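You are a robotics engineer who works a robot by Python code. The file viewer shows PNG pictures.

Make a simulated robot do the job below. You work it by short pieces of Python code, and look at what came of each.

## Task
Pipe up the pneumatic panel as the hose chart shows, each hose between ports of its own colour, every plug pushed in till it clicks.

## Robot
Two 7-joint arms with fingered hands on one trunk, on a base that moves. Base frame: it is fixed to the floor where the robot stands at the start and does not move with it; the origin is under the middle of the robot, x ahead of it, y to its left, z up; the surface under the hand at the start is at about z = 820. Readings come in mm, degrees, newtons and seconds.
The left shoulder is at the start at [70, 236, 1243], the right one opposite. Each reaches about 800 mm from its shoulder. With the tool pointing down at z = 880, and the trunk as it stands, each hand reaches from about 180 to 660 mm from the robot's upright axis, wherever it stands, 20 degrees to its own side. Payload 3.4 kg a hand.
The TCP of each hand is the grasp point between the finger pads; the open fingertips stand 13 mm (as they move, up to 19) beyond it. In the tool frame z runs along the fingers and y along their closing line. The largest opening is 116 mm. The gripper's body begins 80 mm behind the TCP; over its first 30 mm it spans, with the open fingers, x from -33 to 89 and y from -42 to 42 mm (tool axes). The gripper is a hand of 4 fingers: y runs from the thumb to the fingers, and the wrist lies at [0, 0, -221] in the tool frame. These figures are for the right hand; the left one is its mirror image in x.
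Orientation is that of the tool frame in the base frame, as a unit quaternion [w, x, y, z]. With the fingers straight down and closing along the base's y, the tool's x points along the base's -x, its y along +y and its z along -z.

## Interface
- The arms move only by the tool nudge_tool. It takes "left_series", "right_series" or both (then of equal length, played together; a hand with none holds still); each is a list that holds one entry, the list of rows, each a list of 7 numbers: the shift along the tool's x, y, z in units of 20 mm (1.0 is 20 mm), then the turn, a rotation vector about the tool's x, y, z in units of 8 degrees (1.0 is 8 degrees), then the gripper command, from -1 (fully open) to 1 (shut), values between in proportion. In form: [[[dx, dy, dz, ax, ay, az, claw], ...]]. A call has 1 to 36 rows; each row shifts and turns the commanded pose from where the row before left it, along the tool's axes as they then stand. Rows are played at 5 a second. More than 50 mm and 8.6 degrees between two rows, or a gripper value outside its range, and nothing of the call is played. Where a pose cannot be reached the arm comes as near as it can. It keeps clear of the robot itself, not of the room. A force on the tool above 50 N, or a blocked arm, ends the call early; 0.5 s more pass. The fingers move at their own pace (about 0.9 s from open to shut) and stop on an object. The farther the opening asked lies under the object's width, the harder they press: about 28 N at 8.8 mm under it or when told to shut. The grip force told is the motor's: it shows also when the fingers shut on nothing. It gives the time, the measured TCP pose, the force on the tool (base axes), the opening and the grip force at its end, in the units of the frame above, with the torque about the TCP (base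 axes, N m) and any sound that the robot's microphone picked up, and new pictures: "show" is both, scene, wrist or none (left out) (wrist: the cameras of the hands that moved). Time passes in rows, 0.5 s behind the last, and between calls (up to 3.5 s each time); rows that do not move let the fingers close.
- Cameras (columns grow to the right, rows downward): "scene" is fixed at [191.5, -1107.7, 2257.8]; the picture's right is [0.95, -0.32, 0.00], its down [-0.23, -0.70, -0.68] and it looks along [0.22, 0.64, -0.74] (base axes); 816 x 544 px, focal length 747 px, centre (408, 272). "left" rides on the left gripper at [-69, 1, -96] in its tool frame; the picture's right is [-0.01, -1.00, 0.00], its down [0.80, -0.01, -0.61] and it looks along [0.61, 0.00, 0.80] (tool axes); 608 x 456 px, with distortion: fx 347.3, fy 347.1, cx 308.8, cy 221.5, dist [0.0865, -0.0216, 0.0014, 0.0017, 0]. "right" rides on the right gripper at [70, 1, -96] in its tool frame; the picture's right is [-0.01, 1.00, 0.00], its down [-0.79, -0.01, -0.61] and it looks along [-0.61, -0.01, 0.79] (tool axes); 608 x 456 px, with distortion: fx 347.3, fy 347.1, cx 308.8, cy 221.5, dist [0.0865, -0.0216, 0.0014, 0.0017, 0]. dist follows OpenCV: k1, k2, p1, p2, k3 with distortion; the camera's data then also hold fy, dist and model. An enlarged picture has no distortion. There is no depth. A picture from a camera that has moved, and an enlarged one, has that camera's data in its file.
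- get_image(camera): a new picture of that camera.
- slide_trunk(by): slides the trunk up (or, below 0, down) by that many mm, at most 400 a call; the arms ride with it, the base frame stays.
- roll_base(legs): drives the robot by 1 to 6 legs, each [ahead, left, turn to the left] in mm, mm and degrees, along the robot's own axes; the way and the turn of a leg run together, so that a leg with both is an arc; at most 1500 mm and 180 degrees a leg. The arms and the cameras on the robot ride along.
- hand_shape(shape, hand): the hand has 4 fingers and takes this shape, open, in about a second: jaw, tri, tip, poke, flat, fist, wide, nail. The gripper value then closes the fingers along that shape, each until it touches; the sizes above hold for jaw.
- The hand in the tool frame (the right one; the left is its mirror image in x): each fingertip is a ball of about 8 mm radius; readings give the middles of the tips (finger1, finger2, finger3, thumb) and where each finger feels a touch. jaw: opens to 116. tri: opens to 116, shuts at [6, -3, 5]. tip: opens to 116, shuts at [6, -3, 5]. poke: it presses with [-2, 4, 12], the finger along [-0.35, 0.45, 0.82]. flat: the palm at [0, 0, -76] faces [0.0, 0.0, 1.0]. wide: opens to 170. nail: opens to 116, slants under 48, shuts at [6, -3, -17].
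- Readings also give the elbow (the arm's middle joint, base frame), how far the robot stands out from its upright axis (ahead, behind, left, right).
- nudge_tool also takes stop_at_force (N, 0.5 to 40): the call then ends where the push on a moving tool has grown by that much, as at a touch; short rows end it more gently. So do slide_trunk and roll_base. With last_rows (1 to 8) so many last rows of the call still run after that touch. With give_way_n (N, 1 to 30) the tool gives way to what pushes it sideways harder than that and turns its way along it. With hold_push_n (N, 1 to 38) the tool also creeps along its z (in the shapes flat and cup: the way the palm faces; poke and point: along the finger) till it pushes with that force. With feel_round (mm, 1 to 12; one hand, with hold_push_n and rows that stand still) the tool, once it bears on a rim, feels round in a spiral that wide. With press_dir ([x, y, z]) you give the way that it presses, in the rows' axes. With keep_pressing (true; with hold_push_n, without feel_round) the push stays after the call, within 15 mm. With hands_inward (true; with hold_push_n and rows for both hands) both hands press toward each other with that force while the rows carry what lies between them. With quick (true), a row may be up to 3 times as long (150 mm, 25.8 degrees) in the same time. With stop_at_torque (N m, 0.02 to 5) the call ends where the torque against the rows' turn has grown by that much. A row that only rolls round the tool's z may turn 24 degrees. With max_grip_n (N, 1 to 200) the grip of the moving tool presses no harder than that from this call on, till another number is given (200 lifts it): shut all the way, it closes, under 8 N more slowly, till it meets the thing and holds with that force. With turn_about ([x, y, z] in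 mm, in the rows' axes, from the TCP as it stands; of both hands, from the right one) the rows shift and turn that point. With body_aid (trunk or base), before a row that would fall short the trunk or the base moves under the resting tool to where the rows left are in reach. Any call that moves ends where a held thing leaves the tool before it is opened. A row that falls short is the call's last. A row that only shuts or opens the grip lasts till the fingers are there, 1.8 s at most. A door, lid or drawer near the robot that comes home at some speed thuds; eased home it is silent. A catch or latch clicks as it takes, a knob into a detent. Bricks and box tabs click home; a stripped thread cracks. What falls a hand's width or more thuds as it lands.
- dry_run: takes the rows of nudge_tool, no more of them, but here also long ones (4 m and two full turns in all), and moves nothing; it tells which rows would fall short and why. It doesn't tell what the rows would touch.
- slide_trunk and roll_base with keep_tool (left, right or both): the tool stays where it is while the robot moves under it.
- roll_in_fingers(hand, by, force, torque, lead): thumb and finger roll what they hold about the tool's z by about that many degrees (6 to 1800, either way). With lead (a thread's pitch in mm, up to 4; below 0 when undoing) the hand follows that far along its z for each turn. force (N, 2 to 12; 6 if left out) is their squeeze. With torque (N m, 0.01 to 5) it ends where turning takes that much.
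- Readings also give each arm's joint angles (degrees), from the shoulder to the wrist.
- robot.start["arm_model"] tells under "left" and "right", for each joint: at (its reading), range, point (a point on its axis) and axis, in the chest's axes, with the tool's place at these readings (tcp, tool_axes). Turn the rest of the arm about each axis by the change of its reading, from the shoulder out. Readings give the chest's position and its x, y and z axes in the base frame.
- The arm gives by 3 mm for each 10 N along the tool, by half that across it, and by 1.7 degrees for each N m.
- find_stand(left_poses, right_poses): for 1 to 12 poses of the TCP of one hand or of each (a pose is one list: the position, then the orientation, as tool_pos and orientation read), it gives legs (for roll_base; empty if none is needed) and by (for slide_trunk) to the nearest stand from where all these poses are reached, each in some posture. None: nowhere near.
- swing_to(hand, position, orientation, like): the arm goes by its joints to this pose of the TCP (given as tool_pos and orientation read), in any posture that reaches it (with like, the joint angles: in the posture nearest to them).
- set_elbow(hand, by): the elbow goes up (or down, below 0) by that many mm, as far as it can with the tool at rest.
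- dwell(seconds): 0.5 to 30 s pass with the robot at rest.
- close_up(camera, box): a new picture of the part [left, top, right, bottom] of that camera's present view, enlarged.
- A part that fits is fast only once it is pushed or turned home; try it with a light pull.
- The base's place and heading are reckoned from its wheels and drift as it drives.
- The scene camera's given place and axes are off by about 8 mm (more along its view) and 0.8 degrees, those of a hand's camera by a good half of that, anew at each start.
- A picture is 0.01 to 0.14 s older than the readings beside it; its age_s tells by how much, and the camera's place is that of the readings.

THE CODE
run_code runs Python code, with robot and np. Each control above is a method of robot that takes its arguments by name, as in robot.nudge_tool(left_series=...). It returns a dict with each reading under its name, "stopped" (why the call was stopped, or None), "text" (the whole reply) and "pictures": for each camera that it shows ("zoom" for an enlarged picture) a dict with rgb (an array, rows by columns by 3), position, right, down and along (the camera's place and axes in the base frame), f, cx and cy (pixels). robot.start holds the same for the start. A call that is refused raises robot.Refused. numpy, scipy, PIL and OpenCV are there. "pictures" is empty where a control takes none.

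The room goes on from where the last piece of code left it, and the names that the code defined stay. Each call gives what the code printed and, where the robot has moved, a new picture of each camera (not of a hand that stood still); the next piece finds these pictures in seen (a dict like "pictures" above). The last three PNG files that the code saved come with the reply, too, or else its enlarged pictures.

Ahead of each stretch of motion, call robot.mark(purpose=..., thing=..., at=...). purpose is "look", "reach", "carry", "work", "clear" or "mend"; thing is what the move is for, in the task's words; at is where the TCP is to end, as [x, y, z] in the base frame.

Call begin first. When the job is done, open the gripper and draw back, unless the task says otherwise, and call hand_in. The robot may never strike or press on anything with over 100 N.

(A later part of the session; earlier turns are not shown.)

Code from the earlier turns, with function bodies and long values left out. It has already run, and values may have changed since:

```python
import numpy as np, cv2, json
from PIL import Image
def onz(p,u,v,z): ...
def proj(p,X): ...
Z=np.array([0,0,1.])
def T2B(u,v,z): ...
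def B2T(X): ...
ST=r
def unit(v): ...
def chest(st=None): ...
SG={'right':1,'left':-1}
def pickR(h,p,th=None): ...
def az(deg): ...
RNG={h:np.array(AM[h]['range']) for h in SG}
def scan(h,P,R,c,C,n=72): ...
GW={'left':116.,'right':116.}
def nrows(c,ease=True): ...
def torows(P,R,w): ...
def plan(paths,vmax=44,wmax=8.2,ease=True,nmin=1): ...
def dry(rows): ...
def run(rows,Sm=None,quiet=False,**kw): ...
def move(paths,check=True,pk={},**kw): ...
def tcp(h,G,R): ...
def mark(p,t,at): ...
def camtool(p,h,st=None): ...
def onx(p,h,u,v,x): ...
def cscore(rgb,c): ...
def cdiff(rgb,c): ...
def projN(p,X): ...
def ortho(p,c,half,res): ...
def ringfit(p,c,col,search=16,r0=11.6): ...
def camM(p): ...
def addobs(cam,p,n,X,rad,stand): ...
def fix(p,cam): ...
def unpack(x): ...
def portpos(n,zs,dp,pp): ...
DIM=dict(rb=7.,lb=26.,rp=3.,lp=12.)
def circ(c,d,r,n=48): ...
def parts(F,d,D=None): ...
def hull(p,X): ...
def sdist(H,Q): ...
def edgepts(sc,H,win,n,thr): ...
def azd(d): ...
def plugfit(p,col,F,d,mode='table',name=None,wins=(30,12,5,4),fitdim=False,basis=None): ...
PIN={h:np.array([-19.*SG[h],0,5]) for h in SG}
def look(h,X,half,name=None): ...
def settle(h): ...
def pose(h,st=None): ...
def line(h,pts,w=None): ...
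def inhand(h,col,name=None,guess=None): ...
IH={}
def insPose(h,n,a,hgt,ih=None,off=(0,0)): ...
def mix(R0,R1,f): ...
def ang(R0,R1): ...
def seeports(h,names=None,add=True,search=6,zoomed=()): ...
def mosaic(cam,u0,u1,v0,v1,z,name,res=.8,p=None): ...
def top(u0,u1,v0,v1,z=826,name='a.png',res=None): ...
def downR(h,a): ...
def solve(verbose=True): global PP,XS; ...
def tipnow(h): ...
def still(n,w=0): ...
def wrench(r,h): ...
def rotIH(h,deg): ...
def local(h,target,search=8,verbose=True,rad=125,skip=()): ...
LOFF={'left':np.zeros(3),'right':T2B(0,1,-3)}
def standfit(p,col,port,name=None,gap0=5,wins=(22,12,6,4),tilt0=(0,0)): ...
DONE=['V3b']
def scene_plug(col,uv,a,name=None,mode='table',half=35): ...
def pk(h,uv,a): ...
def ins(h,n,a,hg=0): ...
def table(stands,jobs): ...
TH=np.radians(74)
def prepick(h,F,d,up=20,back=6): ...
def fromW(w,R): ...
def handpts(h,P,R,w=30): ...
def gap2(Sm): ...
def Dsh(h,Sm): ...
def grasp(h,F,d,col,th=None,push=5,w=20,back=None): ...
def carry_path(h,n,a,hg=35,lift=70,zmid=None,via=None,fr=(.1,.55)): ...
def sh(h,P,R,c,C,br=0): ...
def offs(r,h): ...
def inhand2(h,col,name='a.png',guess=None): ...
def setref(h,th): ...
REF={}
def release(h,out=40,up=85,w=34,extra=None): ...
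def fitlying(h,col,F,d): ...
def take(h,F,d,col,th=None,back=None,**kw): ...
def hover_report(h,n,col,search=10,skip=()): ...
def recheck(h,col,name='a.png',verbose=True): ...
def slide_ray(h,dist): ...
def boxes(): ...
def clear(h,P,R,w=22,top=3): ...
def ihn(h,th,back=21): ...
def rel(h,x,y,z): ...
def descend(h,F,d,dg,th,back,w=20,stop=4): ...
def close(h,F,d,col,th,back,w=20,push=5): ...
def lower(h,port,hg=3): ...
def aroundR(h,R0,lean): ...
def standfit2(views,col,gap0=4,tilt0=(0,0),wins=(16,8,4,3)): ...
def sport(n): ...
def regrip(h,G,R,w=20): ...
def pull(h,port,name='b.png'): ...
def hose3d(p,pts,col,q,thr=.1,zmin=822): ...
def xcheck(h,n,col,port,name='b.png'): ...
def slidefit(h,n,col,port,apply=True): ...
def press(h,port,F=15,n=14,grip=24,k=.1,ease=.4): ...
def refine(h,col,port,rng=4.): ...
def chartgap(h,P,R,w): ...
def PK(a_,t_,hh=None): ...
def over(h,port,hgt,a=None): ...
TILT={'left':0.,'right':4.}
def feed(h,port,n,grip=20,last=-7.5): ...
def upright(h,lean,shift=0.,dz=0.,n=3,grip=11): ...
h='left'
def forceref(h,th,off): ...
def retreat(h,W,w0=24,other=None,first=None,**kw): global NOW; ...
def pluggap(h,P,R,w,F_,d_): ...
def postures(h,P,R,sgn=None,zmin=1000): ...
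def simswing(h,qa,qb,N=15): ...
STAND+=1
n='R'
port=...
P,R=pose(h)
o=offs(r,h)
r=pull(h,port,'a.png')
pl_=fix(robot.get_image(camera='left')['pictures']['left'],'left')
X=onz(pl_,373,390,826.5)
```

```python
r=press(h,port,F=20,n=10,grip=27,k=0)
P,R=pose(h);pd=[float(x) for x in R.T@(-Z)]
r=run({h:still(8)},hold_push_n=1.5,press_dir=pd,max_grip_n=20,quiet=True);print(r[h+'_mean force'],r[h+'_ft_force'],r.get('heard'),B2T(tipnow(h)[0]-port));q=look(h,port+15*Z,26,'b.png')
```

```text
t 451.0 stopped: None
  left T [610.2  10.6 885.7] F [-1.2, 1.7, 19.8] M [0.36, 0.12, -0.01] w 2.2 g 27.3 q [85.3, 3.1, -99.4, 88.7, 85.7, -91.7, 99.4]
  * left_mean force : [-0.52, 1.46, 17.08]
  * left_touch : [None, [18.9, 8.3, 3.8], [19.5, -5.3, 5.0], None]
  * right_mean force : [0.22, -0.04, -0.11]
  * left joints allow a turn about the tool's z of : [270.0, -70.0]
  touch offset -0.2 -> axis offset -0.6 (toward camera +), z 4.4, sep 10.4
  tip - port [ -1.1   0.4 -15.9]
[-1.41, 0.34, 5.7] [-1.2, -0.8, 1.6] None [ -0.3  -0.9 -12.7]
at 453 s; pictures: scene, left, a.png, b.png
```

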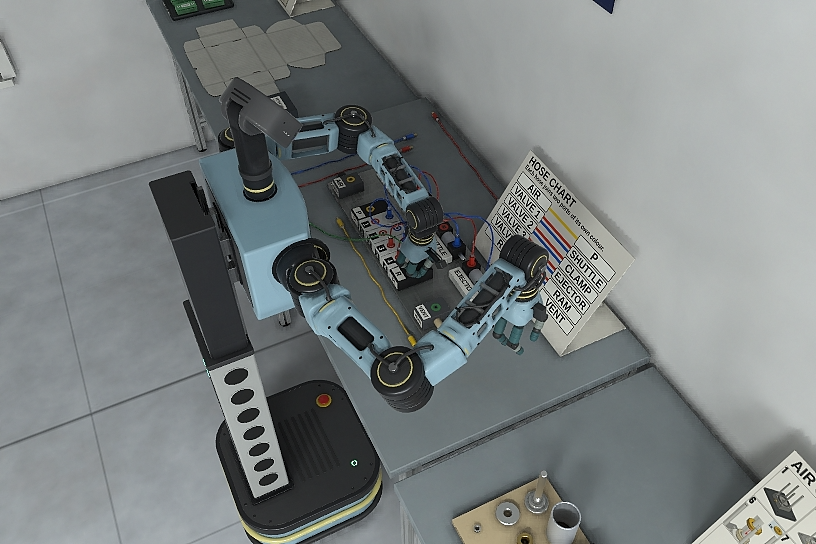

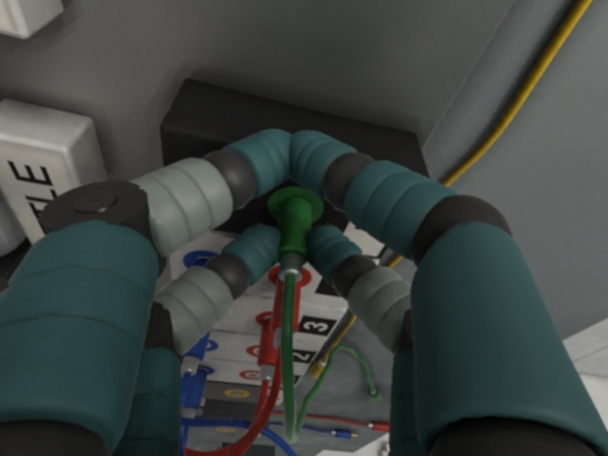

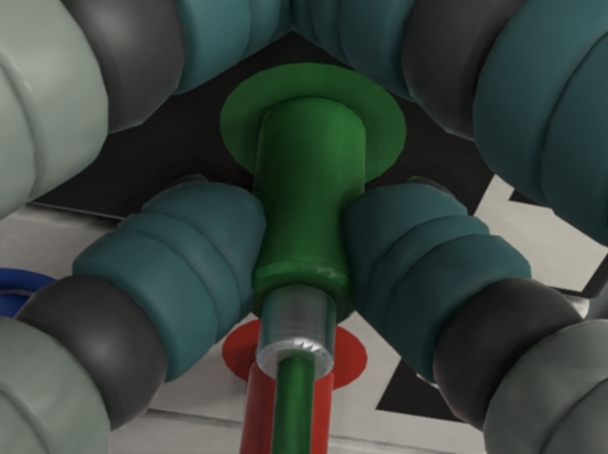

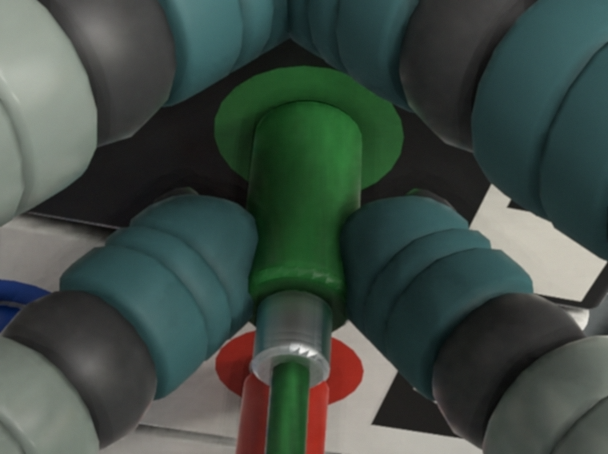

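```python
q=look(h,X,50);Fq=onz(q,*proj(q,T2B(431,386,826.5)),826.5)
P,R=pose(h);Re=PK(-75,25);Pe=T2B(700,330,1110)
rows,Sm=retreat(h,[(T2B(615,0,1040),mix(R,Re,.1),32),(T2B(640,130,1100),mix(R,Re,.5),30),(Pe,Re,28)])
if dry(rows):
    mark('clear','green hose plug at port R',Pe);r=run(rows,Sm)
pl_=fix(robot.get_image(camera='left')['pictures']['left'],'left');print(proj(pl_,X))
q=look(h,X,60,'a.png');qs=look('scene',T2B(560,170,880),170,'b.png')
```

```text
left D 376 461 clear [(74, 'plugR'), (112, 'plugR')]
gap 199
15 rows; every row is in reach
t 457.1 stopped: None
  left T [ 698.9  332.  1109.7] F [-0.3, 0.5, -0.2] M [0.0, 0.0, 0.01] w 28.8 g 0.0 q [89.9, 70.3, -67.4, 97.1, 111.2, -94.2, 46.8]
  * left joints allow a turn about the tool's z of : [220.0, -120.0]
  err left [ 0.1  1.8 -1.3] 0.3
[511.1 258.5]
at 457 s; pictures: scene, left, a.png, b.png
```

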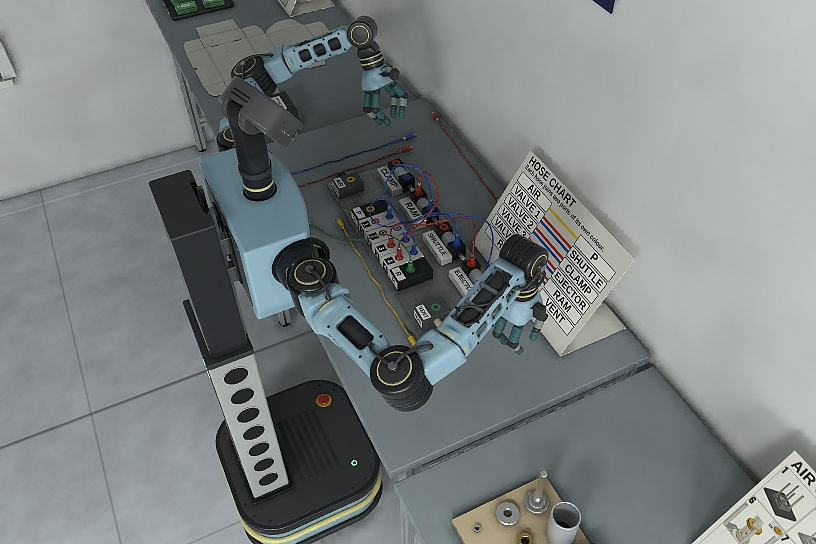

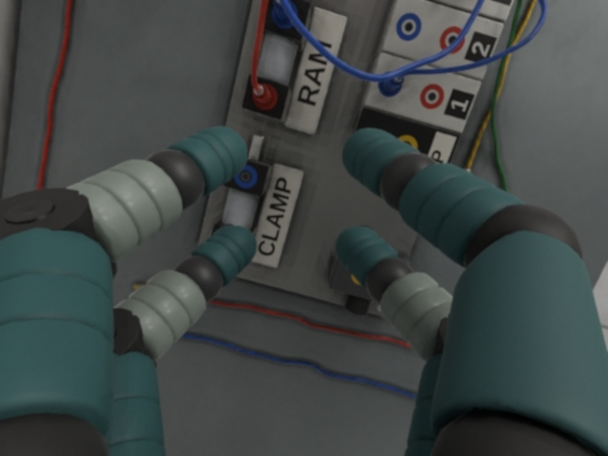

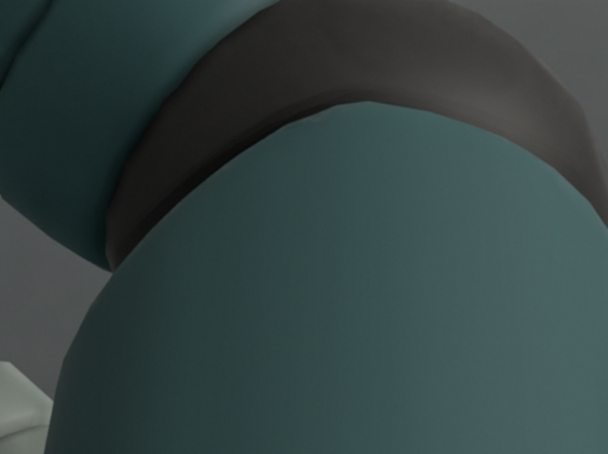

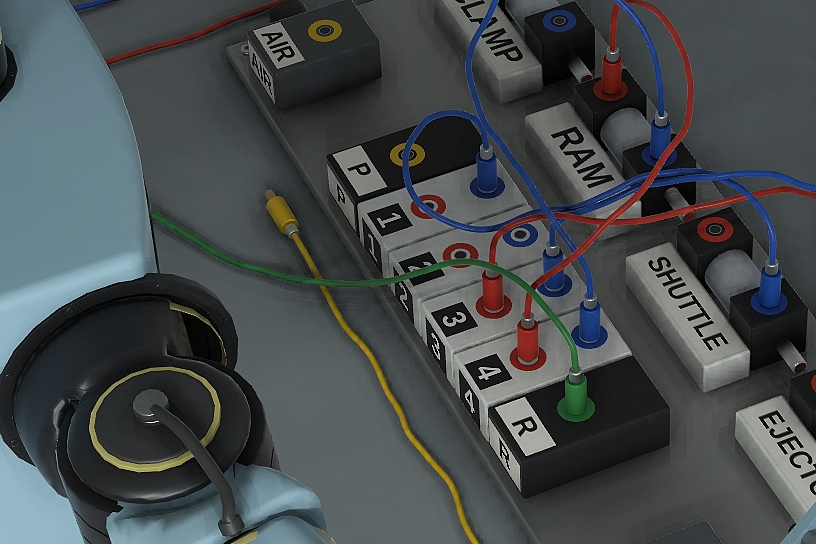

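```python
import inspect
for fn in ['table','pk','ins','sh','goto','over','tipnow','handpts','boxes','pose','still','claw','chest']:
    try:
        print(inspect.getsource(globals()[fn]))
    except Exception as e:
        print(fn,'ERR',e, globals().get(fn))
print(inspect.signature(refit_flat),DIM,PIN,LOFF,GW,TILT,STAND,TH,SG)
q=top(330,1030,-360,720,name='a.png')
p=robot.get_image(camera='scene')['pictures']['scene'];Image.fromarray(p['rgb']).save('b.png')
```

```text
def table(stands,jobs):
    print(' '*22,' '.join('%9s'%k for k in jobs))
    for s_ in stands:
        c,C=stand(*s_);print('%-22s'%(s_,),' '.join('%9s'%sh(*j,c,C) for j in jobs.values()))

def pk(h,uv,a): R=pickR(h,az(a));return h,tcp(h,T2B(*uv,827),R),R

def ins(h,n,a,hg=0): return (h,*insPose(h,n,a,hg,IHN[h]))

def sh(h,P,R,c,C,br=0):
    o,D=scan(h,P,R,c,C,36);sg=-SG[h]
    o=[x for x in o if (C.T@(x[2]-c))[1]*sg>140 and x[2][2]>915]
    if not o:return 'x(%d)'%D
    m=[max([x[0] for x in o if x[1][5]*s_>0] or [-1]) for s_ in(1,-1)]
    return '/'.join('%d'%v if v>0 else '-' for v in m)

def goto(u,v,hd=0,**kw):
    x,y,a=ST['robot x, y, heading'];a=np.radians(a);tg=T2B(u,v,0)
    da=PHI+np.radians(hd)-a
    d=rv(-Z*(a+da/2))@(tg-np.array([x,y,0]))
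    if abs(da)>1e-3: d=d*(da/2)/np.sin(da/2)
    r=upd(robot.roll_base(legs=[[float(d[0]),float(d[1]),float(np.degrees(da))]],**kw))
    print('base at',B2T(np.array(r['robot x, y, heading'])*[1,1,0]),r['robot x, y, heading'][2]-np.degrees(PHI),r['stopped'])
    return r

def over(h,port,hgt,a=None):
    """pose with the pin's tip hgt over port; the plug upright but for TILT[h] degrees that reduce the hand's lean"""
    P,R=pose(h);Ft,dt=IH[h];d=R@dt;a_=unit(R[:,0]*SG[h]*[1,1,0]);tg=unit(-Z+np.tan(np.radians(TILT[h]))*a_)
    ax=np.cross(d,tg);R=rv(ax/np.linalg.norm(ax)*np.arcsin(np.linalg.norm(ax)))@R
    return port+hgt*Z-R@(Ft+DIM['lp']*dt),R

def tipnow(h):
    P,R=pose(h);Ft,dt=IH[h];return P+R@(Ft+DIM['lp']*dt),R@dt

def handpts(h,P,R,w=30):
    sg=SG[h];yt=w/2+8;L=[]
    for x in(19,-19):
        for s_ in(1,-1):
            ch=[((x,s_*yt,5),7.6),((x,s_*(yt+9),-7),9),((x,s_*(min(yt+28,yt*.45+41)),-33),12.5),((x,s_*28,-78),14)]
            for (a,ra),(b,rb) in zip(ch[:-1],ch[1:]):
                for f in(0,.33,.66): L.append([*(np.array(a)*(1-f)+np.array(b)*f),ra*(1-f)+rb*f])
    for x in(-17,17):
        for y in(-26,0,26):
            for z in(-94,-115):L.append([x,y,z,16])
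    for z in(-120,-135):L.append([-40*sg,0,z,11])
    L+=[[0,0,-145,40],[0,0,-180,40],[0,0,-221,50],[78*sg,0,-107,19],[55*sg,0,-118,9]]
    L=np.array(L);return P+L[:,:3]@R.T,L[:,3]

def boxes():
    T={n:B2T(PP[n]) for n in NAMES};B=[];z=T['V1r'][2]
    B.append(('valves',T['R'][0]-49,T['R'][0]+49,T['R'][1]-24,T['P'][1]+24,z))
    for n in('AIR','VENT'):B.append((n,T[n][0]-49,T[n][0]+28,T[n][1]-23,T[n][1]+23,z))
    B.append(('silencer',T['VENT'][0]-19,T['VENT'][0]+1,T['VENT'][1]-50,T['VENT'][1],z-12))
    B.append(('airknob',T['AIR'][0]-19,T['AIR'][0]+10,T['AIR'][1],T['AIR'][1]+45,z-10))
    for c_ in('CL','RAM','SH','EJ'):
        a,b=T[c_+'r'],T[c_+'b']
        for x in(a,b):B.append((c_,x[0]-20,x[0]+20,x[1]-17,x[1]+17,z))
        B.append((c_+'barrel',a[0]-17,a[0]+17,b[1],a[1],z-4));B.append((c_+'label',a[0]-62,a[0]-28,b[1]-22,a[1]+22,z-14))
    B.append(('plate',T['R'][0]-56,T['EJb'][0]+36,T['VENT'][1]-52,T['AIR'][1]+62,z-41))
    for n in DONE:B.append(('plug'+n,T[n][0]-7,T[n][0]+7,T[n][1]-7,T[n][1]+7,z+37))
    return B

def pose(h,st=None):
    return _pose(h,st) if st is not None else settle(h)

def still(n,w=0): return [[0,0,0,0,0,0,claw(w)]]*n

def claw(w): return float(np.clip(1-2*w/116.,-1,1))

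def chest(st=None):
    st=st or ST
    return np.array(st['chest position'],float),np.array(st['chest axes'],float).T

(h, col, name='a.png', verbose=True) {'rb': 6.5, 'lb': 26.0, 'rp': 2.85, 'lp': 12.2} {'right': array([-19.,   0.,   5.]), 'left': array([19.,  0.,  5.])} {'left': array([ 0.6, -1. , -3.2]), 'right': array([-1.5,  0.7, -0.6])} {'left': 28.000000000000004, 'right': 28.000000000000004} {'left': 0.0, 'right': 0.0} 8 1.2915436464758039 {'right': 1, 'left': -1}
at 457 s; pictures: a.png, b.png
```

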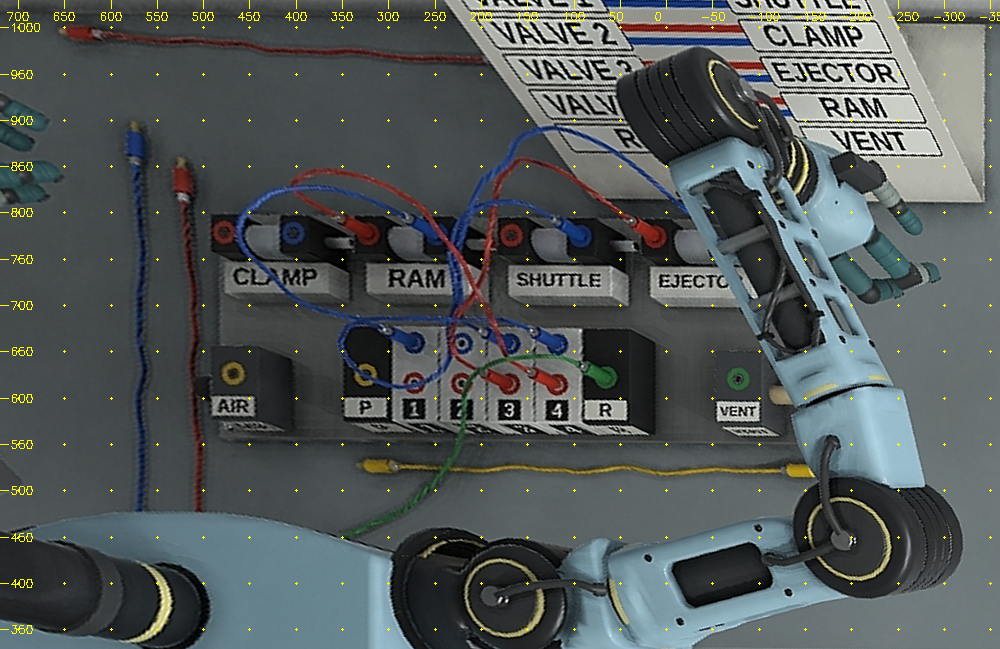

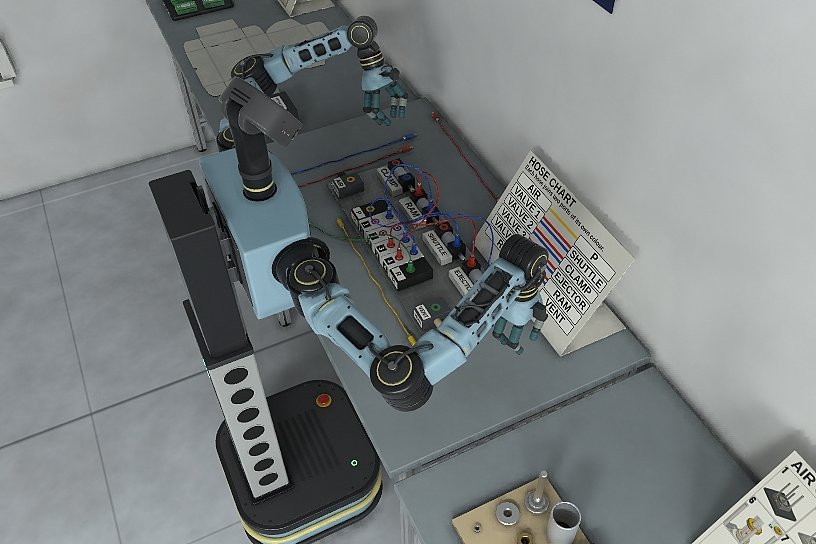

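```python
h='right';c,C=chest()
print(ST['right_elbow'] , B2T(np.array(ST['right_elbow'])),B2T(np.array(ST['left_elbow'])),ST['right_joints'] if 'right_joints' in ST else [k for k in ST])
F=T2B(431,386,826.5);d=az(113);dg=az(102);th=np.radians(75)
Rp=pickR(h,dg,th);Pp=tcp(h,F-20*d-10*dg+40*Z,Rp)
print('Pp',B2T(Pp),'wrist',B2T(Pp-221*Rp[:,2]))
o,D=postures(h,tcp(h,F-20*d,Rp),Rp,zmin=900);print(D)
for x in o[::3]:print(round(x[0]),np.round(x[1]),B2T(x[2]).round())
```

```text
[404.3, -414.8, 1193.5] [ 348.3 -462.8 1193.5] [ 409.7  528.1 1197. ] ['stopped', 'text', 't', 'left_tool_pos', 'left_orientation', 'left_ft_force', 'left_torque', 'left_gripper_width', 'left_finger_force', 'left_shape', 'left_fingertips', 'left_joint angles', 'left_elbow', 'right_tool_pos', 'right_orientation', 'right_ft_force', 'right_torque', 'right_gripper_width', 'right_finger_force', 'right_shape', 'right_fingertips', 'right_joint angles', 'right_elbow', "left joints allow a turn about the tool's z of", 'trunk travel left (down, up)', 'robot x, y, heading', 'stands out', 'chest position', 'chest axes', 'pictures']
Pp [440.9 357.9 886.1] wrist [485.3 149.1 943.3]
489.20723642308525
at 457 s; pictures: none, as the robot has not moved
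```

```python
print(ST['right_joint angles'],ST['left_joint angles'],RNG['right'].tolist(),ST['trunk travel left (down, up)'])
for a_ in(102,108,113):
    Rp=PK(a_,75);o,D=scan(h,tcp(h,F-20*d,Rp),Rp,c,C,72);print(a_,D,len(o))
    for x in o[::2]:print('  ',round(x[0]),np.round(x[1]),B2T(x[2]).round())
```

```text
[95.9, 84.1, -76.7, 103.9, 91.0, -108.0, -0.2] [89.9, 70.3, -67.4, 97.1, 111.2, -94.2, 46.8] [[-66.0, 170.0], [-23.0, 147.0], [-147.0, 147.0], [2.0, 144.0], [-164.0, 164.0], [-115.0, 115.0], [-172.0, 172.0]] [-690.0, 250.0]
102 489.20723642308525 52
   16 [  44.   -7. -100.   76.  117.  -10.   16.] [ 474. -135.  986.]
   17 [ 41.  -6. -97.  76. 108. -13.  22.] [ 464. -137.  977.]
   17 [ 38.  -6. -93.  76. 101. -16.  25.] [ 454. -138.  969.]
   17 [ 34.  -6. -90.  76.  95. -18.  26.] [ 443. -138.  961.]
   17 [ 31.  -6. -86.  76.  91. -21.  27.] [ 431. -138.  953.]
   17 [ 28.  -6. -83.  76.  87. -24.  26.] [ 420. -136.  947.]
   16 [ 25.  -7. -79.  76.  83. -27.  26.] [ 408. -134.  941.]
   16 [ 21.  -7. -76.  76.  80. -30.  25.] [ 395. -131.  936.]
   15 [ 18.  -8. -73.  76.  77. -33.  24.] [ 383. -128.  932.]
   14 [ 15.  -9. -69.  76.  74. -36.  23.] [ 370. -123.  929.]
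   13 [ 12. -10. -66.  76.  71. -39.  21.] [ 358. -118.  927.]
   11 [  9. -12. -63.  76.  68. -41.  20.] [ 346. -113.  926.]
   10 [  6. -13. -60.  76.  66. -44.  18.] [ 334. -106.  926.]
   8 [  3. -15. -56.  76.  63. -47.  16.] [322. -99. 927.]
   6 [  1. -17. -53.  76.  60. -49.  14.] [311. -92. 928.]
   4 [ -2. -19. -50.  76.  57. -52.  12.] [300. -84. 931.]
   2 [ -5. -21. -48.  76.  54. -54.  10.] [290. -75. 935.]
   2 [  73.  -21. -132.   76.  -88.  -23.  -99.] [ 523.  -77. 1093.]
   4 [  71.  -19. -129.   76.  -92.  -20.  -99.] [ 523.  -85. 1083.]
   6 [  68.  -17. -126.   76.  -97.  -17.  -98.] [ 521.  -93. 1072.]
   8 [  65.  -15. -123.   76. -103.  -14.  -96.] [ 519. -100. 1061.]
   10 [  62.  -13. -120.   76. -111.  -12.  -92.] [ 515. -107. 1050.]
   11 [  59.  -12. -117.   76. -122.   -9.  -85.] [ 511. -113. 1039.]
   13 [  56.  -10. -114.   76. -140.   -7.  -71.] [ 505. -119. 1028.]
   14 [  53.   -9. -110.   76.   11.    5.  134.] [ 499. -124. 1017.]
   8 [  50.   -8. -107.   76.  -23.    6.  164.] [ 491. -128. 1006.]
108 502.20787520994134 49
   15 [ 44.  -8. -98.  71. 127. -20.   5.] [ 474. -127.  989.]
   1 [  41.   -8.  -94.   71.  -62.   22. -171.] [ 465. -128.  980.]
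   4 [  38.   -8.  -91.   71.  -68.   24. -168.] [ 455. -128.  972.]
   6 [  35.   -8.  -87.   71.  -74.   27. -166.] [ 445. -128.  965.]
   7 [  32.   -8.  -84.   71.  -80.   30. -165.] [ 434. -127.  958.]
   8 [  29.   -9.  -80.   71.  -85.   33. -164.] [ 423. -125.  952.]
   8 [  26.   -9.  -77.   71.  -89.   35. -164.] [ 412. -123.  947.]
   8 [  23.  -10.  -73.   71.  -93.   38. -164.] [ 401. -120.  942.]
   8 [  20.  -11.  -70.   71.  -97.   41. -164.] [ 389. -116.  938.]
   7 [  17.  -12.  -66.   71. -101.   44. -165.] [ 378. -111.  936.]
   6 [  14.  -13.  -63.   71. -104.   46. -166.] [ 367. -106.  934.]
   5 [  11.  -15.  -60.   71. -108.   49. -167.] [ 355. -100.  933.]
   4 [   9.  -16.  -56.   71. -111.   52. -168.] [345. -93. 933.]
   3 [   6.  -18.  -53.   71. -114.   54. -169.] [334. -86. 934.]
   1 [   3.  -20.  -50.   71. -118.   57. -171.] [324. -79. 935.]
   0 [  75.  -23. -134.   71. -109.  -26.  -78.] [ 521.  -69. 1099.]
   2 [  72.  -21. -131.   71. -115.  -23.  -75.] [ 521.  -77. 1089.]
   4 [  70.  -19. -128.   71. -123.  -21.  -71.] [ 521.  -84. 1079.]
   6 [  67.  -17. -125.   71. -132.  -18.  -66.] [ 519.  -91. 1069.]
   8 [  64.  -15. -121.   71. -142.  -17.  -60.] [ 517.  -98. 1059.]
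   9 [  62.  -14. -118.   71. -155.  -15.  -51.] [ 513. -104. 1048.]
   10 [  59.  -13. -115.   71.   11.   14.  140.] [ 509. -109. 1038.]
   3 [  53.  -10. -108.   71.  161.  -15.  -18.] [ 497. -118. 1017.]
   14 [  50.   -9. -105.   71.  148.  -16.   -9.] [ 490. -122. 1007.]
   14 [  47.   -9. -101.   71.  136.  -18.   -1.] [ 482. -125.  998.]
113 514.4983994105887 38
   13 [ 44. -10. -96.  66. 129. -28.   0.] [ 473. -117.  991.]
   13 [ 38. -10. -88.  66. 116. -32.   6.] [ 455. -117.  976.]
   12 [ 32. -11. -81.  66. 104. -37.   9.] [ 436. -115.  963.]
   12 [ 30. -11. -78.  66. 100. -40.  10.] [ 426. -113.  957.]
   11 [ 27. -12. -74.  66.  95. -42.  10.] [ 416. -110.  953.]
   10 [ 24. -13. -71.  66.  90. -45.  10.] [ 405. -107.  949.]
   9 [ 21. -14. -67.  66.  86. -48.  10.] [ 395. -103.  945.]
   8 [ 18. -15. -64.  66.  82. -50.  10.] [385. -98. 943.]
   7 [ 16. -16. -60.  66.  78. -53.   9.] [374. -93. 941.]
   5 [ 13. -18. -57.  66.  74. -55.   9.] [364. -87. 940.]
   4 [ 11. -19. -54.  66.  71. -58.   8.] [355. -81. 941.]
   2 [  71.  -21. -130.   66. -136.  -26.  -57.] [ 518.  -74. 1085.]
   3 [  69.  -20. -127.   66. -144.  -25.  -53.] [ 517.  -81. 1076.]
   5 [  66.  -18. -123.   66. -153.  -23.  -47.] [ 516.  -87. 1066.]
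   1 [  63.  -16. -120.   66. -163.  -22.  -41.] [ 513.  -93. 1056.]
   8 [  61.  -15. -117.   66.    6.   22.  146.] [ 510.  -98. 1047.]
   10 [  55.  -13. -110.   66.  -15.   22.  160.] [ 500. -107. 1027.]
   6 [  53.  -12. -106.   66.  -25.   23.  166.] [ 494. -110. 1018.]
   0 [  50.  -11. -103.   66.  -35.   24.  172.] [ 488. -113. 1009.]
at 457 s; pictures: none, as the robot has not moved
```

```python
P0,R0=pose(h);Rp=PK(102,75);Pp=tcp(h,F-20*d-14*dg+48*Z,Rp)
NOW={k:pose(k) for k in SG}
print('wrist0',B2T(P0-221*R0[:,2]))
R1=mix(R0,Rp,.3);R2=mix(R0,Rp,.62);R3=mix(R0,Rp,.9)
W=[(fromW((570,-170,1260),R1),R1,28),(fromW((510,10,1140),R2),R2,26),(fromW((484,110,1020),R3),R3,25),(Pp,Rp,24)]
rows,Sm=plan({h:W},vmax=44,wmax=8)
print(Dsh(h,Sm));print([B2T(p).round().tolist() for p in Sm[h][0]]);print([clear(h,p,r,26,1)[0][:2] for p,r in zip(*Sm[h][:2])]);print(gap2(Sm))
dry(rows)
```

```text
wrist0 [ 627.6 -388.5 1292.6]
[403, 392, 373, 355, 337, 322, 308, 297, 288, 280, 275, 274, 277, 286, 300, 317, 338, 367, 404, 436, 454]
[[634.0, -402.0, 1072.0], [628.0, -379.0, 1072.0], [618.0, -337.0, 1071.0], [607.0, -295.0, 1069.0], [596.0, -252.0, 1066.0], [584.0, -210.0, 1063.0], [573.0, -168.0, 1059.0], [561.0, -127.0, 1055.0], [549.0, -85.0, 1050.0], [537.0, -44.0, 1043.0], [524.0, -3.0, 1034.0], [511.0, 37.0, 1023.0], [498.0, 77.0, 1010.0], [486.0, 117.0, 998.0], [475.0, 157.0, 985.0], [464.0, 198.0, 974.0], [452.0, 238.0, 962.0], [443.0, 279.0, 948.0], [440.0, 318.0, 929.0], [441.0, 342.0, 907.0], [442.0, 354.0, 894.0]]
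[(299, 'silencer'), (231, 'chart'), (228, 'chart'), (230, 'silencer'), (210, 'VENT'), (193, 'VENT'), (180, 'VENT'), (169, 'VENT'), (163, 'VENT'), (144, 'plugR'), (123, 'plugR'), (114, 'plugR'), (106, 'plugV4r'), (103, 'plugV4r'), (96, 'plugV3r'), (97, 'plugV3r'), (96, 'valves'), (85, 'valves'), (69, 'valves'), (56, 'valves'), (53, 'valves')]
[603, 583, 549, 515, 483, 451, 418, 386, 356, 328, 298, 270, 246, 226, 211, 202, 200, 200, 200, 204, 208]
20 rows; every row is in reach
at 457 s; pictures: scene
```

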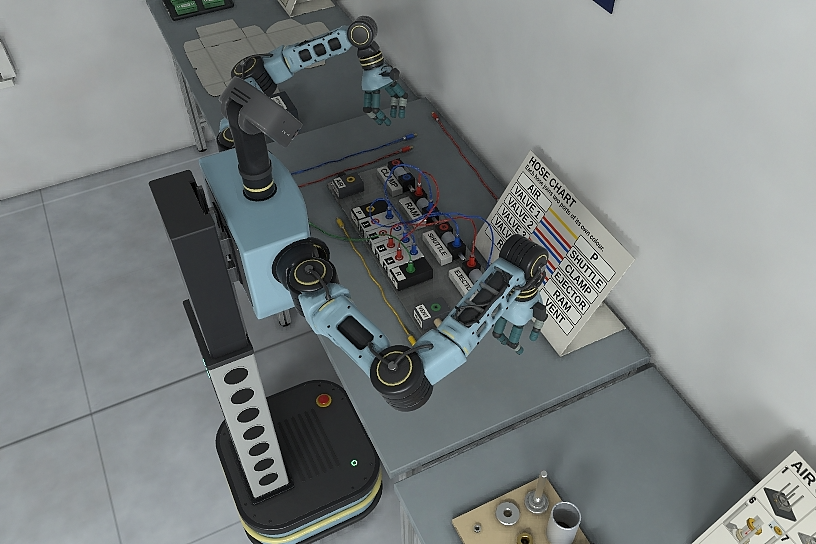

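```python
mark('reach','loose plug of the green hose',Pp)
r=run(rows,Sm);print(B2T(np.array(ST['right_elbow'])),ST['right_joint angles'])
```

```text
t 461.7 stopped: None
  right T [442.8 356.4 891.5] F [-0.1, 0.5, 0.1] M [-0.03, 0.0, 0.04] w 24.9 g 0.0 q [60.5, -4.7, -109.1, 88.4, 70.3, 0.1, 79.9]
  * right joints allow a turn about the tool's z of : [130.0, -360.0]
  err right [ 1.5  2.3 -1.7] 0.4
[ 522.3 -142.7 1041.9] [60.5, -4.7, -109.1, 88.4, 70.3, 0.1, 79.9]
at 462 s; pictures: scene, right
```

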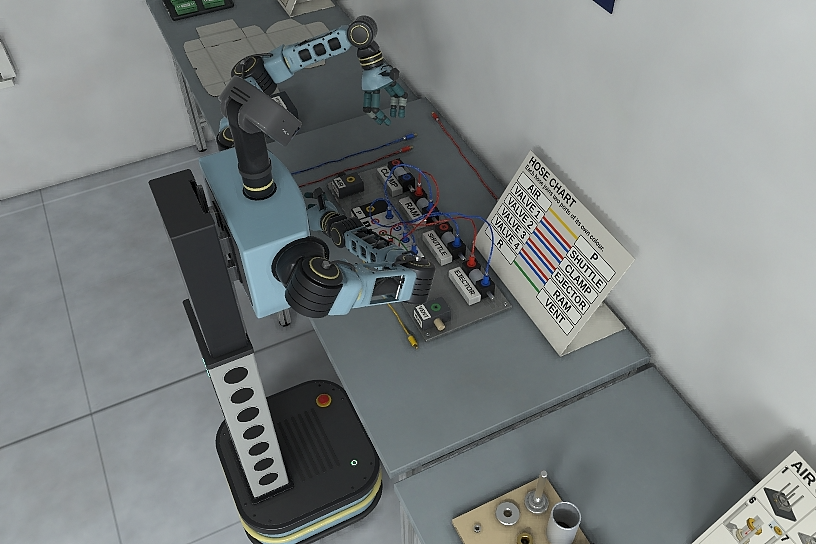

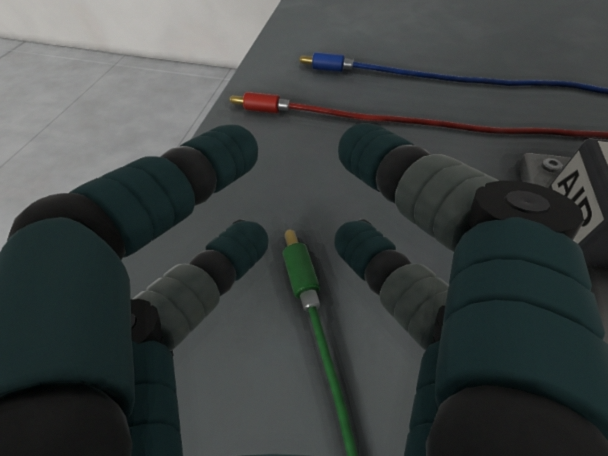

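```python
F,d=fitlying(h,'g',F,d)
print(B2T(F),azd(d))
q=look(h,F-13*d,30);Ft_,dt_,n=plugfit(q,'g',F,d,'table','b.png',wins=(8,4));print(B2T(Ft_),azd(dt_))
```

```text
table [432.4 382.  826.5] 117.4 (96, 23)
  free5 [432.6 381.2 828. ] 117.7 pitch 2.1 (101, 35)
  free  [432.7 381.1 827.9] 117.5 (98, 30)
[432.6 381.3 827.5] 117.4821437351289
[432.6 381.3 827.5] 117.50198170034062
at 462 s; pictures: a.png, b.png
```

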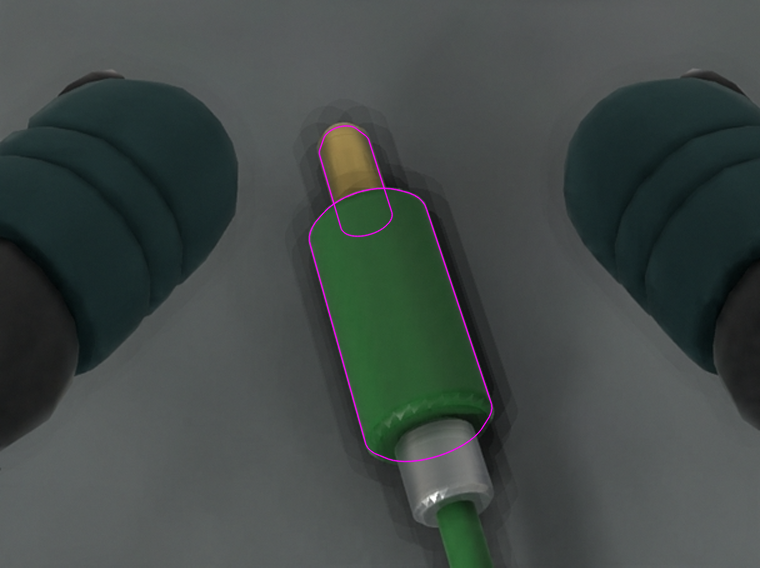

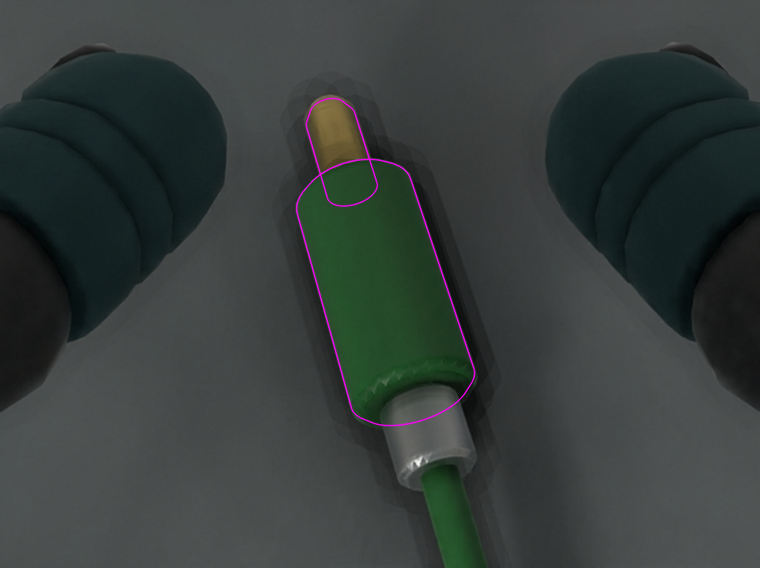

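```python
F[2]=827.0
for a_ in(104,106,108,110):
    Rp=PK(a_,75);G=F-20.5*unit(d*[1,1,0]);G[2]=F[2]+2.5;T0=tcp(h,G,Rp);print(a_,clear(h,T0,Rp,20,4),B2T(T0-221*Rp[:,2]))
dg=az(107);Rp=PK(107,75);T0=tcp(h,G,Rp)
rows,Sm=plan({h:[(T0+22*Z-5*dg,Rp,24)]},vmax=20);print(len(rows[h]))
rows2,Sm2=plan({h:[(T0+22*Z-5*dg,Rp,24),(T0,Rp,20)]},vmax=14);dry(rows2)
```

```text
104 [(24, 'valves', 52), (43, 'plate', 24), (50, 'plugV3r', 52), (69, 'plugV4r', 52)] [493.7 156.1 906.3]
106 [(18, 'valves', 52), (43, 'plate', 24), (43, 'plugV3r', 52), (64, 'plugV4r', 52)] [500.9 158.  906.3]
108 [(12, 'valves', 52), (37, 'plugV3r', 52), (39, 'plate', 52), (60, 'plugV4r', 52)] [508.  160.2 906.3]
110 [(6, 'valves', 52), (31, 'plugV3r', 52), (36, 'plate', 52), (56, 'plugV4r', 52)] [515.  162.6 906.3]
2
5 rows; every row is in reach
at 462 s; pictures: scene
```

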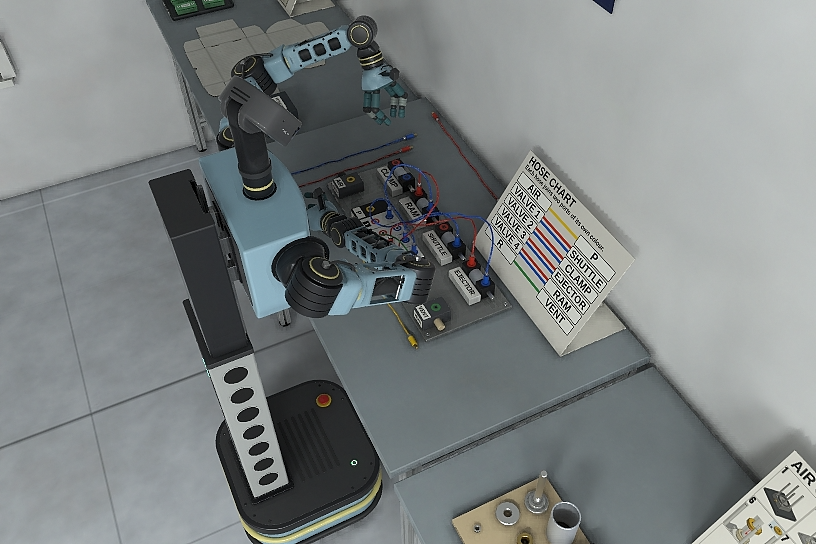

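```python
dg=az(105.5);Rp=PK(105.5,75);dd=unit(d*[1,1,0]);G=F-20.5*dd;G[2]=F[2]+2.5;T0=tcp(h,G,Rp)
mark('reach','loose plug of the green hose',T0)
P0,R0=pose(h)
rows,Sm=line(h,[(P0*.7+.3*T0,mix(R0,Rp,.4),24),(P0*.42+.58*T0-2*dg,mix(R0,Rp,.9),24),(T0+11*Z-2*dg,Rp,23),(T0+5*Z,Rp,21),(T0+1.5*Z,Rp,20),(T0,Rp,20)])
r=run(rows,stop_at_force=4)
P,R=pose(h);print('pinch err',B2T(P+R@PIN[h]-G),B2T(np.array(ST['right_elbow'])))
F2,d2=fitlying(h,'g',F,d)
```

```text
t 464.1 stopped: None
  right T [441.7 361.7 849. ] F [0.2, 0.0, 0.4] M [0.04, 0.04, 0.01] w 21.4 g 0.0 q [67.2, -14.0, -123.3, 77.1, 62.7, 14.8, 97.6]
  * right joints allow a turn about the tool's z of : [80.0, -360.0]
pinch err [-0.6 -1.3 -0.1] [ 523.2 -105.3 1068.3]
  table [431.  380.4 827. ] 117.2 (68, 28)
  free5 [430.3 382.2 825.1] 117.9 pitch 2.3 (73, 32)
  free  [430.4 381.9 825.3] 117.4 (73, 23)
at 464 s; pictures: scene, right, a.png
```

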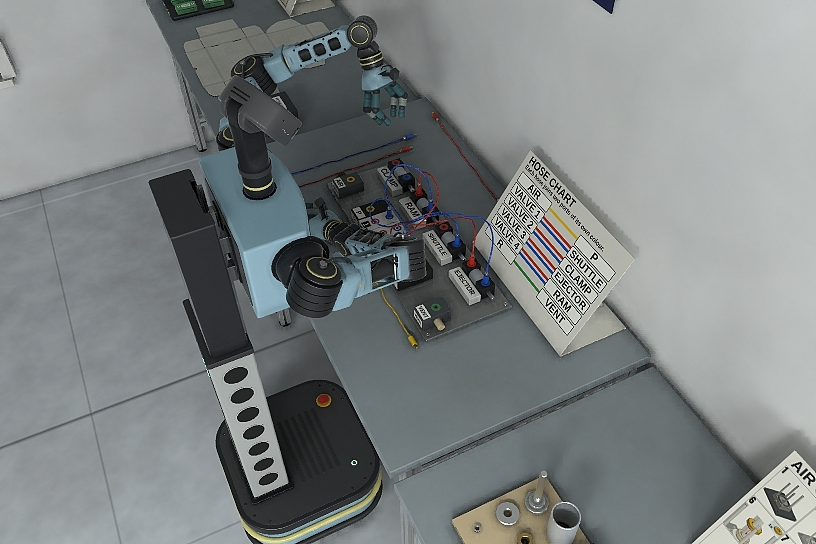

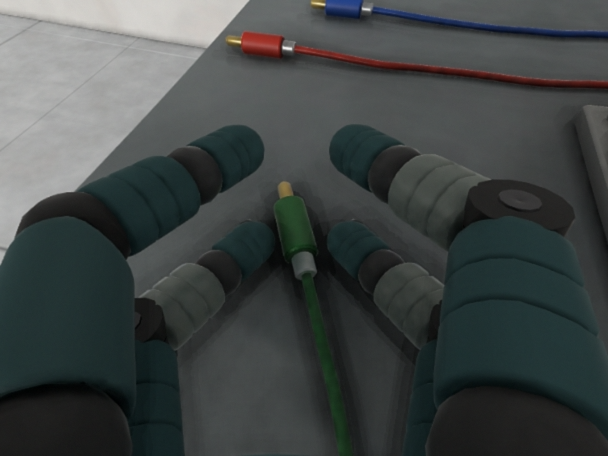

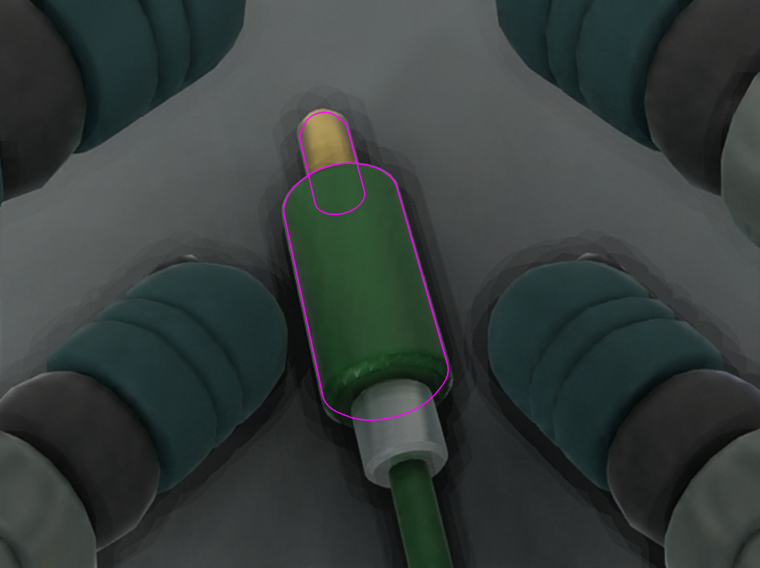

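```python
Fc=T2B(430.9,380.9,826.5);th=np.radians(75)
r=close(h,Fc,d2,'g',th,20.0);print(r['right_gripper_width'],r['right_ft_force'])
```

```text
t 466.8 stopped: None
  right T [439.9 364.3 846.4] F [-1.7, -0.8, 4.3] M [-0.01, 0.11, 0.0] w 2.0 g 12.1 q [66.6, -14.5, -123.7, 76.3, 62.6, 15.2, 97.8]
  * left_mean force : [-0.08, -0.11, -0.01]
  * right_mean force : [-0.68, -0.49, 4.76]
  * right_touch : [None, [-19.3, 5.3, 3.5], [-20.2, -10.2, 7.3], None]
  * right joints allow a turn about the tool's z of : [80.0, -360.0]
  touch offset -0.8 -> axis offset -2.4 (toward camera +), z 5.4, sep 11.3
  pinch [439.5 363.5 828.5] behind by lying fit 19.4, above axis 2.0 [[18.9, 5.6, 4.8], [-19.3, 10.0, 4.3], [-18.9, -12.6, 5.5], [18.0, -4.9, 3.2]]
in hand F [-15.   -2.7  24. ] theta 72.5 yaw -2.6 pinch behind 19.4 off-axis [ 1.8  1.9 -0.5] (46, 31)
  ref [-15.5  -2.8  24.6] theta 73.8 offset -2.2 behind 19.9
2.0 [-1.7, -0.8, 4.3]
at 467 s; pictures: scene, right, a.png
```

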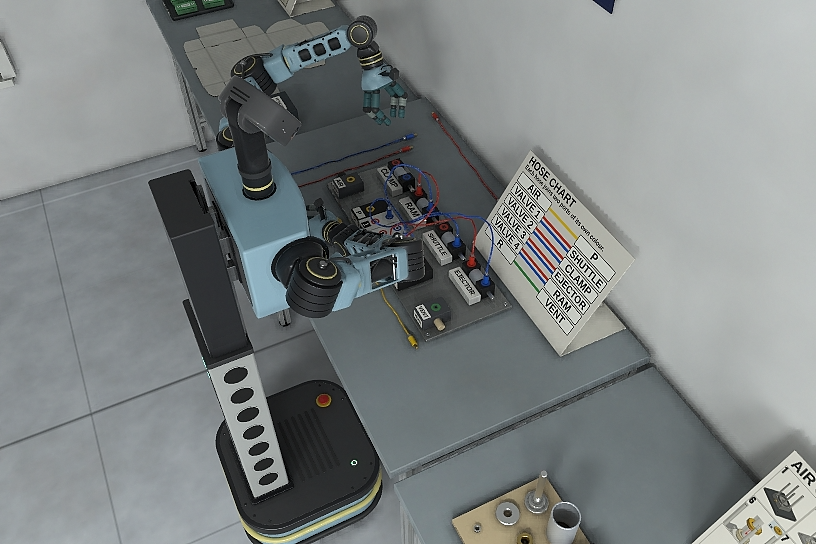

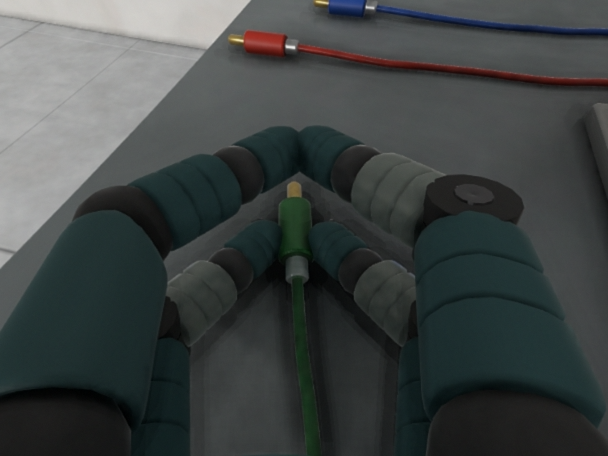

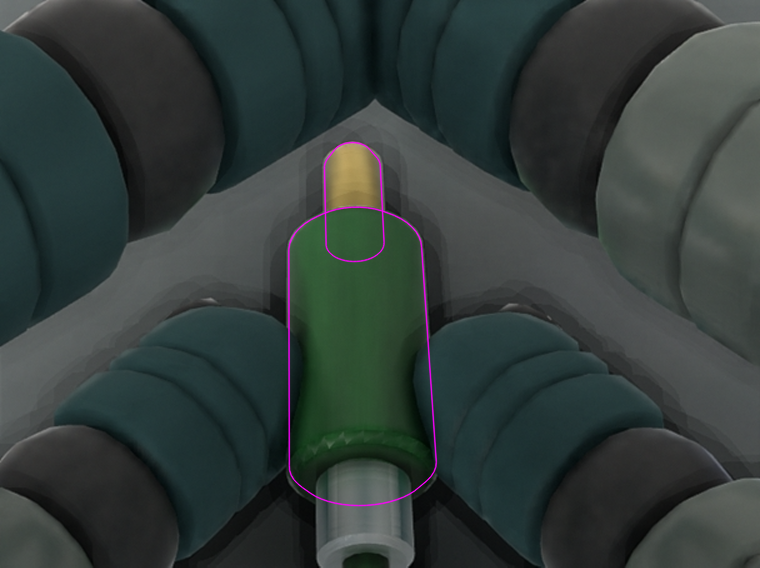

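```python
refit_flat(h,'g');REF[h]=IH[h];print(IH[h])
n='VENT';Pi,Ri=insPose(h,n,-15,38);Pi=Pi+LOFF[h]
P0,R0=pose(h);NOW={k:pose(k) for k in SG}
def WP(u,v,z,a_,t_,w=0,hh=None):
    hh=hh or h;R=PK(a_,t_ or 1e-3,hh);return (tcp(hh,T2B(u,v,z),R),R,w)
W=[(P0+14*Z-2*dg,R0,0),WP(450,325,905,102,66),WP(490,220,1000,85,42),WP(535,80,1060,50,12),WP(580,-60,1040,5,-10),(Pi+32*Z,Ri,0),(Pi,Ri,0)]
rows,Sm=plan({h:W},vmax=36,wmax=7.5)
print(Dsh(h,Sm));print([clear(h,p,r,10,1)[0][:2] for p,r in zip(*Sm[h][:2])]);print(gap2(Sm))
print([int(np.linalg.norm(p+r@PIN[h]-PP['R']-36*Z)) for p,r in zip(*Sm[h][:2])])
dry(rows)
o,D=postures(h,Pi,Ri)
for x in o[::3]:print(round(x[0]),np.round(x[1]),B2T(x[2]).round())
```

```text
recheck: pitch -0.0 lateral -0.1 yaw 0.2 axial 0.1 41 30
(array([-15.5,  -2.8,  24.7]), array([ 0.3, -0. ,  1. ]))
[492, 478, 445, 414, 384, 360, 344, 334, 329, 328, 330, 336, 342, 349, 353, 355, 357, 361, 365, 371, 379, 385, 392, 401, 403, 404]
[(22, 'valves'), (35, 'valves'), (57, 'valves'), (68, 'valves'), (87, 'valves'), (107, 'valves'), (122, 'valves'), (133, 'valves'), (136, 'plugV3r'), (137, 'plugV3r'), (140, 'plugV3r'), (146, 'plugV3r'), (151, 'plugV4r'), (153, 'plugV4r'), (154, 'plugV4r'), (152, 'plugV4r'), (147, 'plugR'), (143, 'plugR'), (138, 'plugR'), (136, 'plugR'), (136, 'plugR'), (138, 'plugR'), (122, 'VENT'), (91, 'VENT'), (66, 'VENT'), (52, 'VENT')]
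[231, 218, 199, 186, 177, 167, 161, 158, 155, 154, 154, 155, 159, 164, 176, 194, 216, 240, 266, 283, 296, 316, 340, 360, 365, 368]
[379, 372, 353, 331, 308, 285, 263, 243, 227, 213, 203, 194, 187, 180, 173, 167, 163, 161, 160, 161, 164, 165, 164, 158, 148, 144]
25 rows; every row is in reach
5 [  62.   40.  -62.  103.   87. -110.  165.] [ 497. -351. 1090.]
1 [ 58.  38. -56. 103. -97. 114. -15.] [ 494. -344. 1074.]
6 [ 125.   29. -141.  103.  133.  -66.  149.] [ 507. -309. 1309.]
11 [ 122.   32. -136.  103.  -51.   68.  -28.] [ 508. -321. 1295.]
1 [-61. 146.  49. 103. 125. -71. 154.] [ 508. -331. 1281.]
21 [ 115.   37. -126.  103.  -59.   75.  -24.] [ 509. -340. 1265.]
14 [ 110.   39. -121.  103.  117.  -78.  158.] [ 509. -348. 1249.]
32 [ 106.   41. -115.  103.  -67.   81.  -20.] [ 509. -355. 1232.]
10 [  95.   44. -102.  103.  107.  -88.  162.] [ 507. -363. 1197.]
23 [ 90.  44. -95. 103. -77.  92. -17.] [ 506. -365. 1179.]
7 [ 78.  44. -81. 103.  97. -99. 165.] [ 503. -364. 1142.]
12 [ 73.  43. -75. 103. -87. 103. -15.] [ 501. -361. 1125.]
at 467 s; pictures: scene, a.png
```

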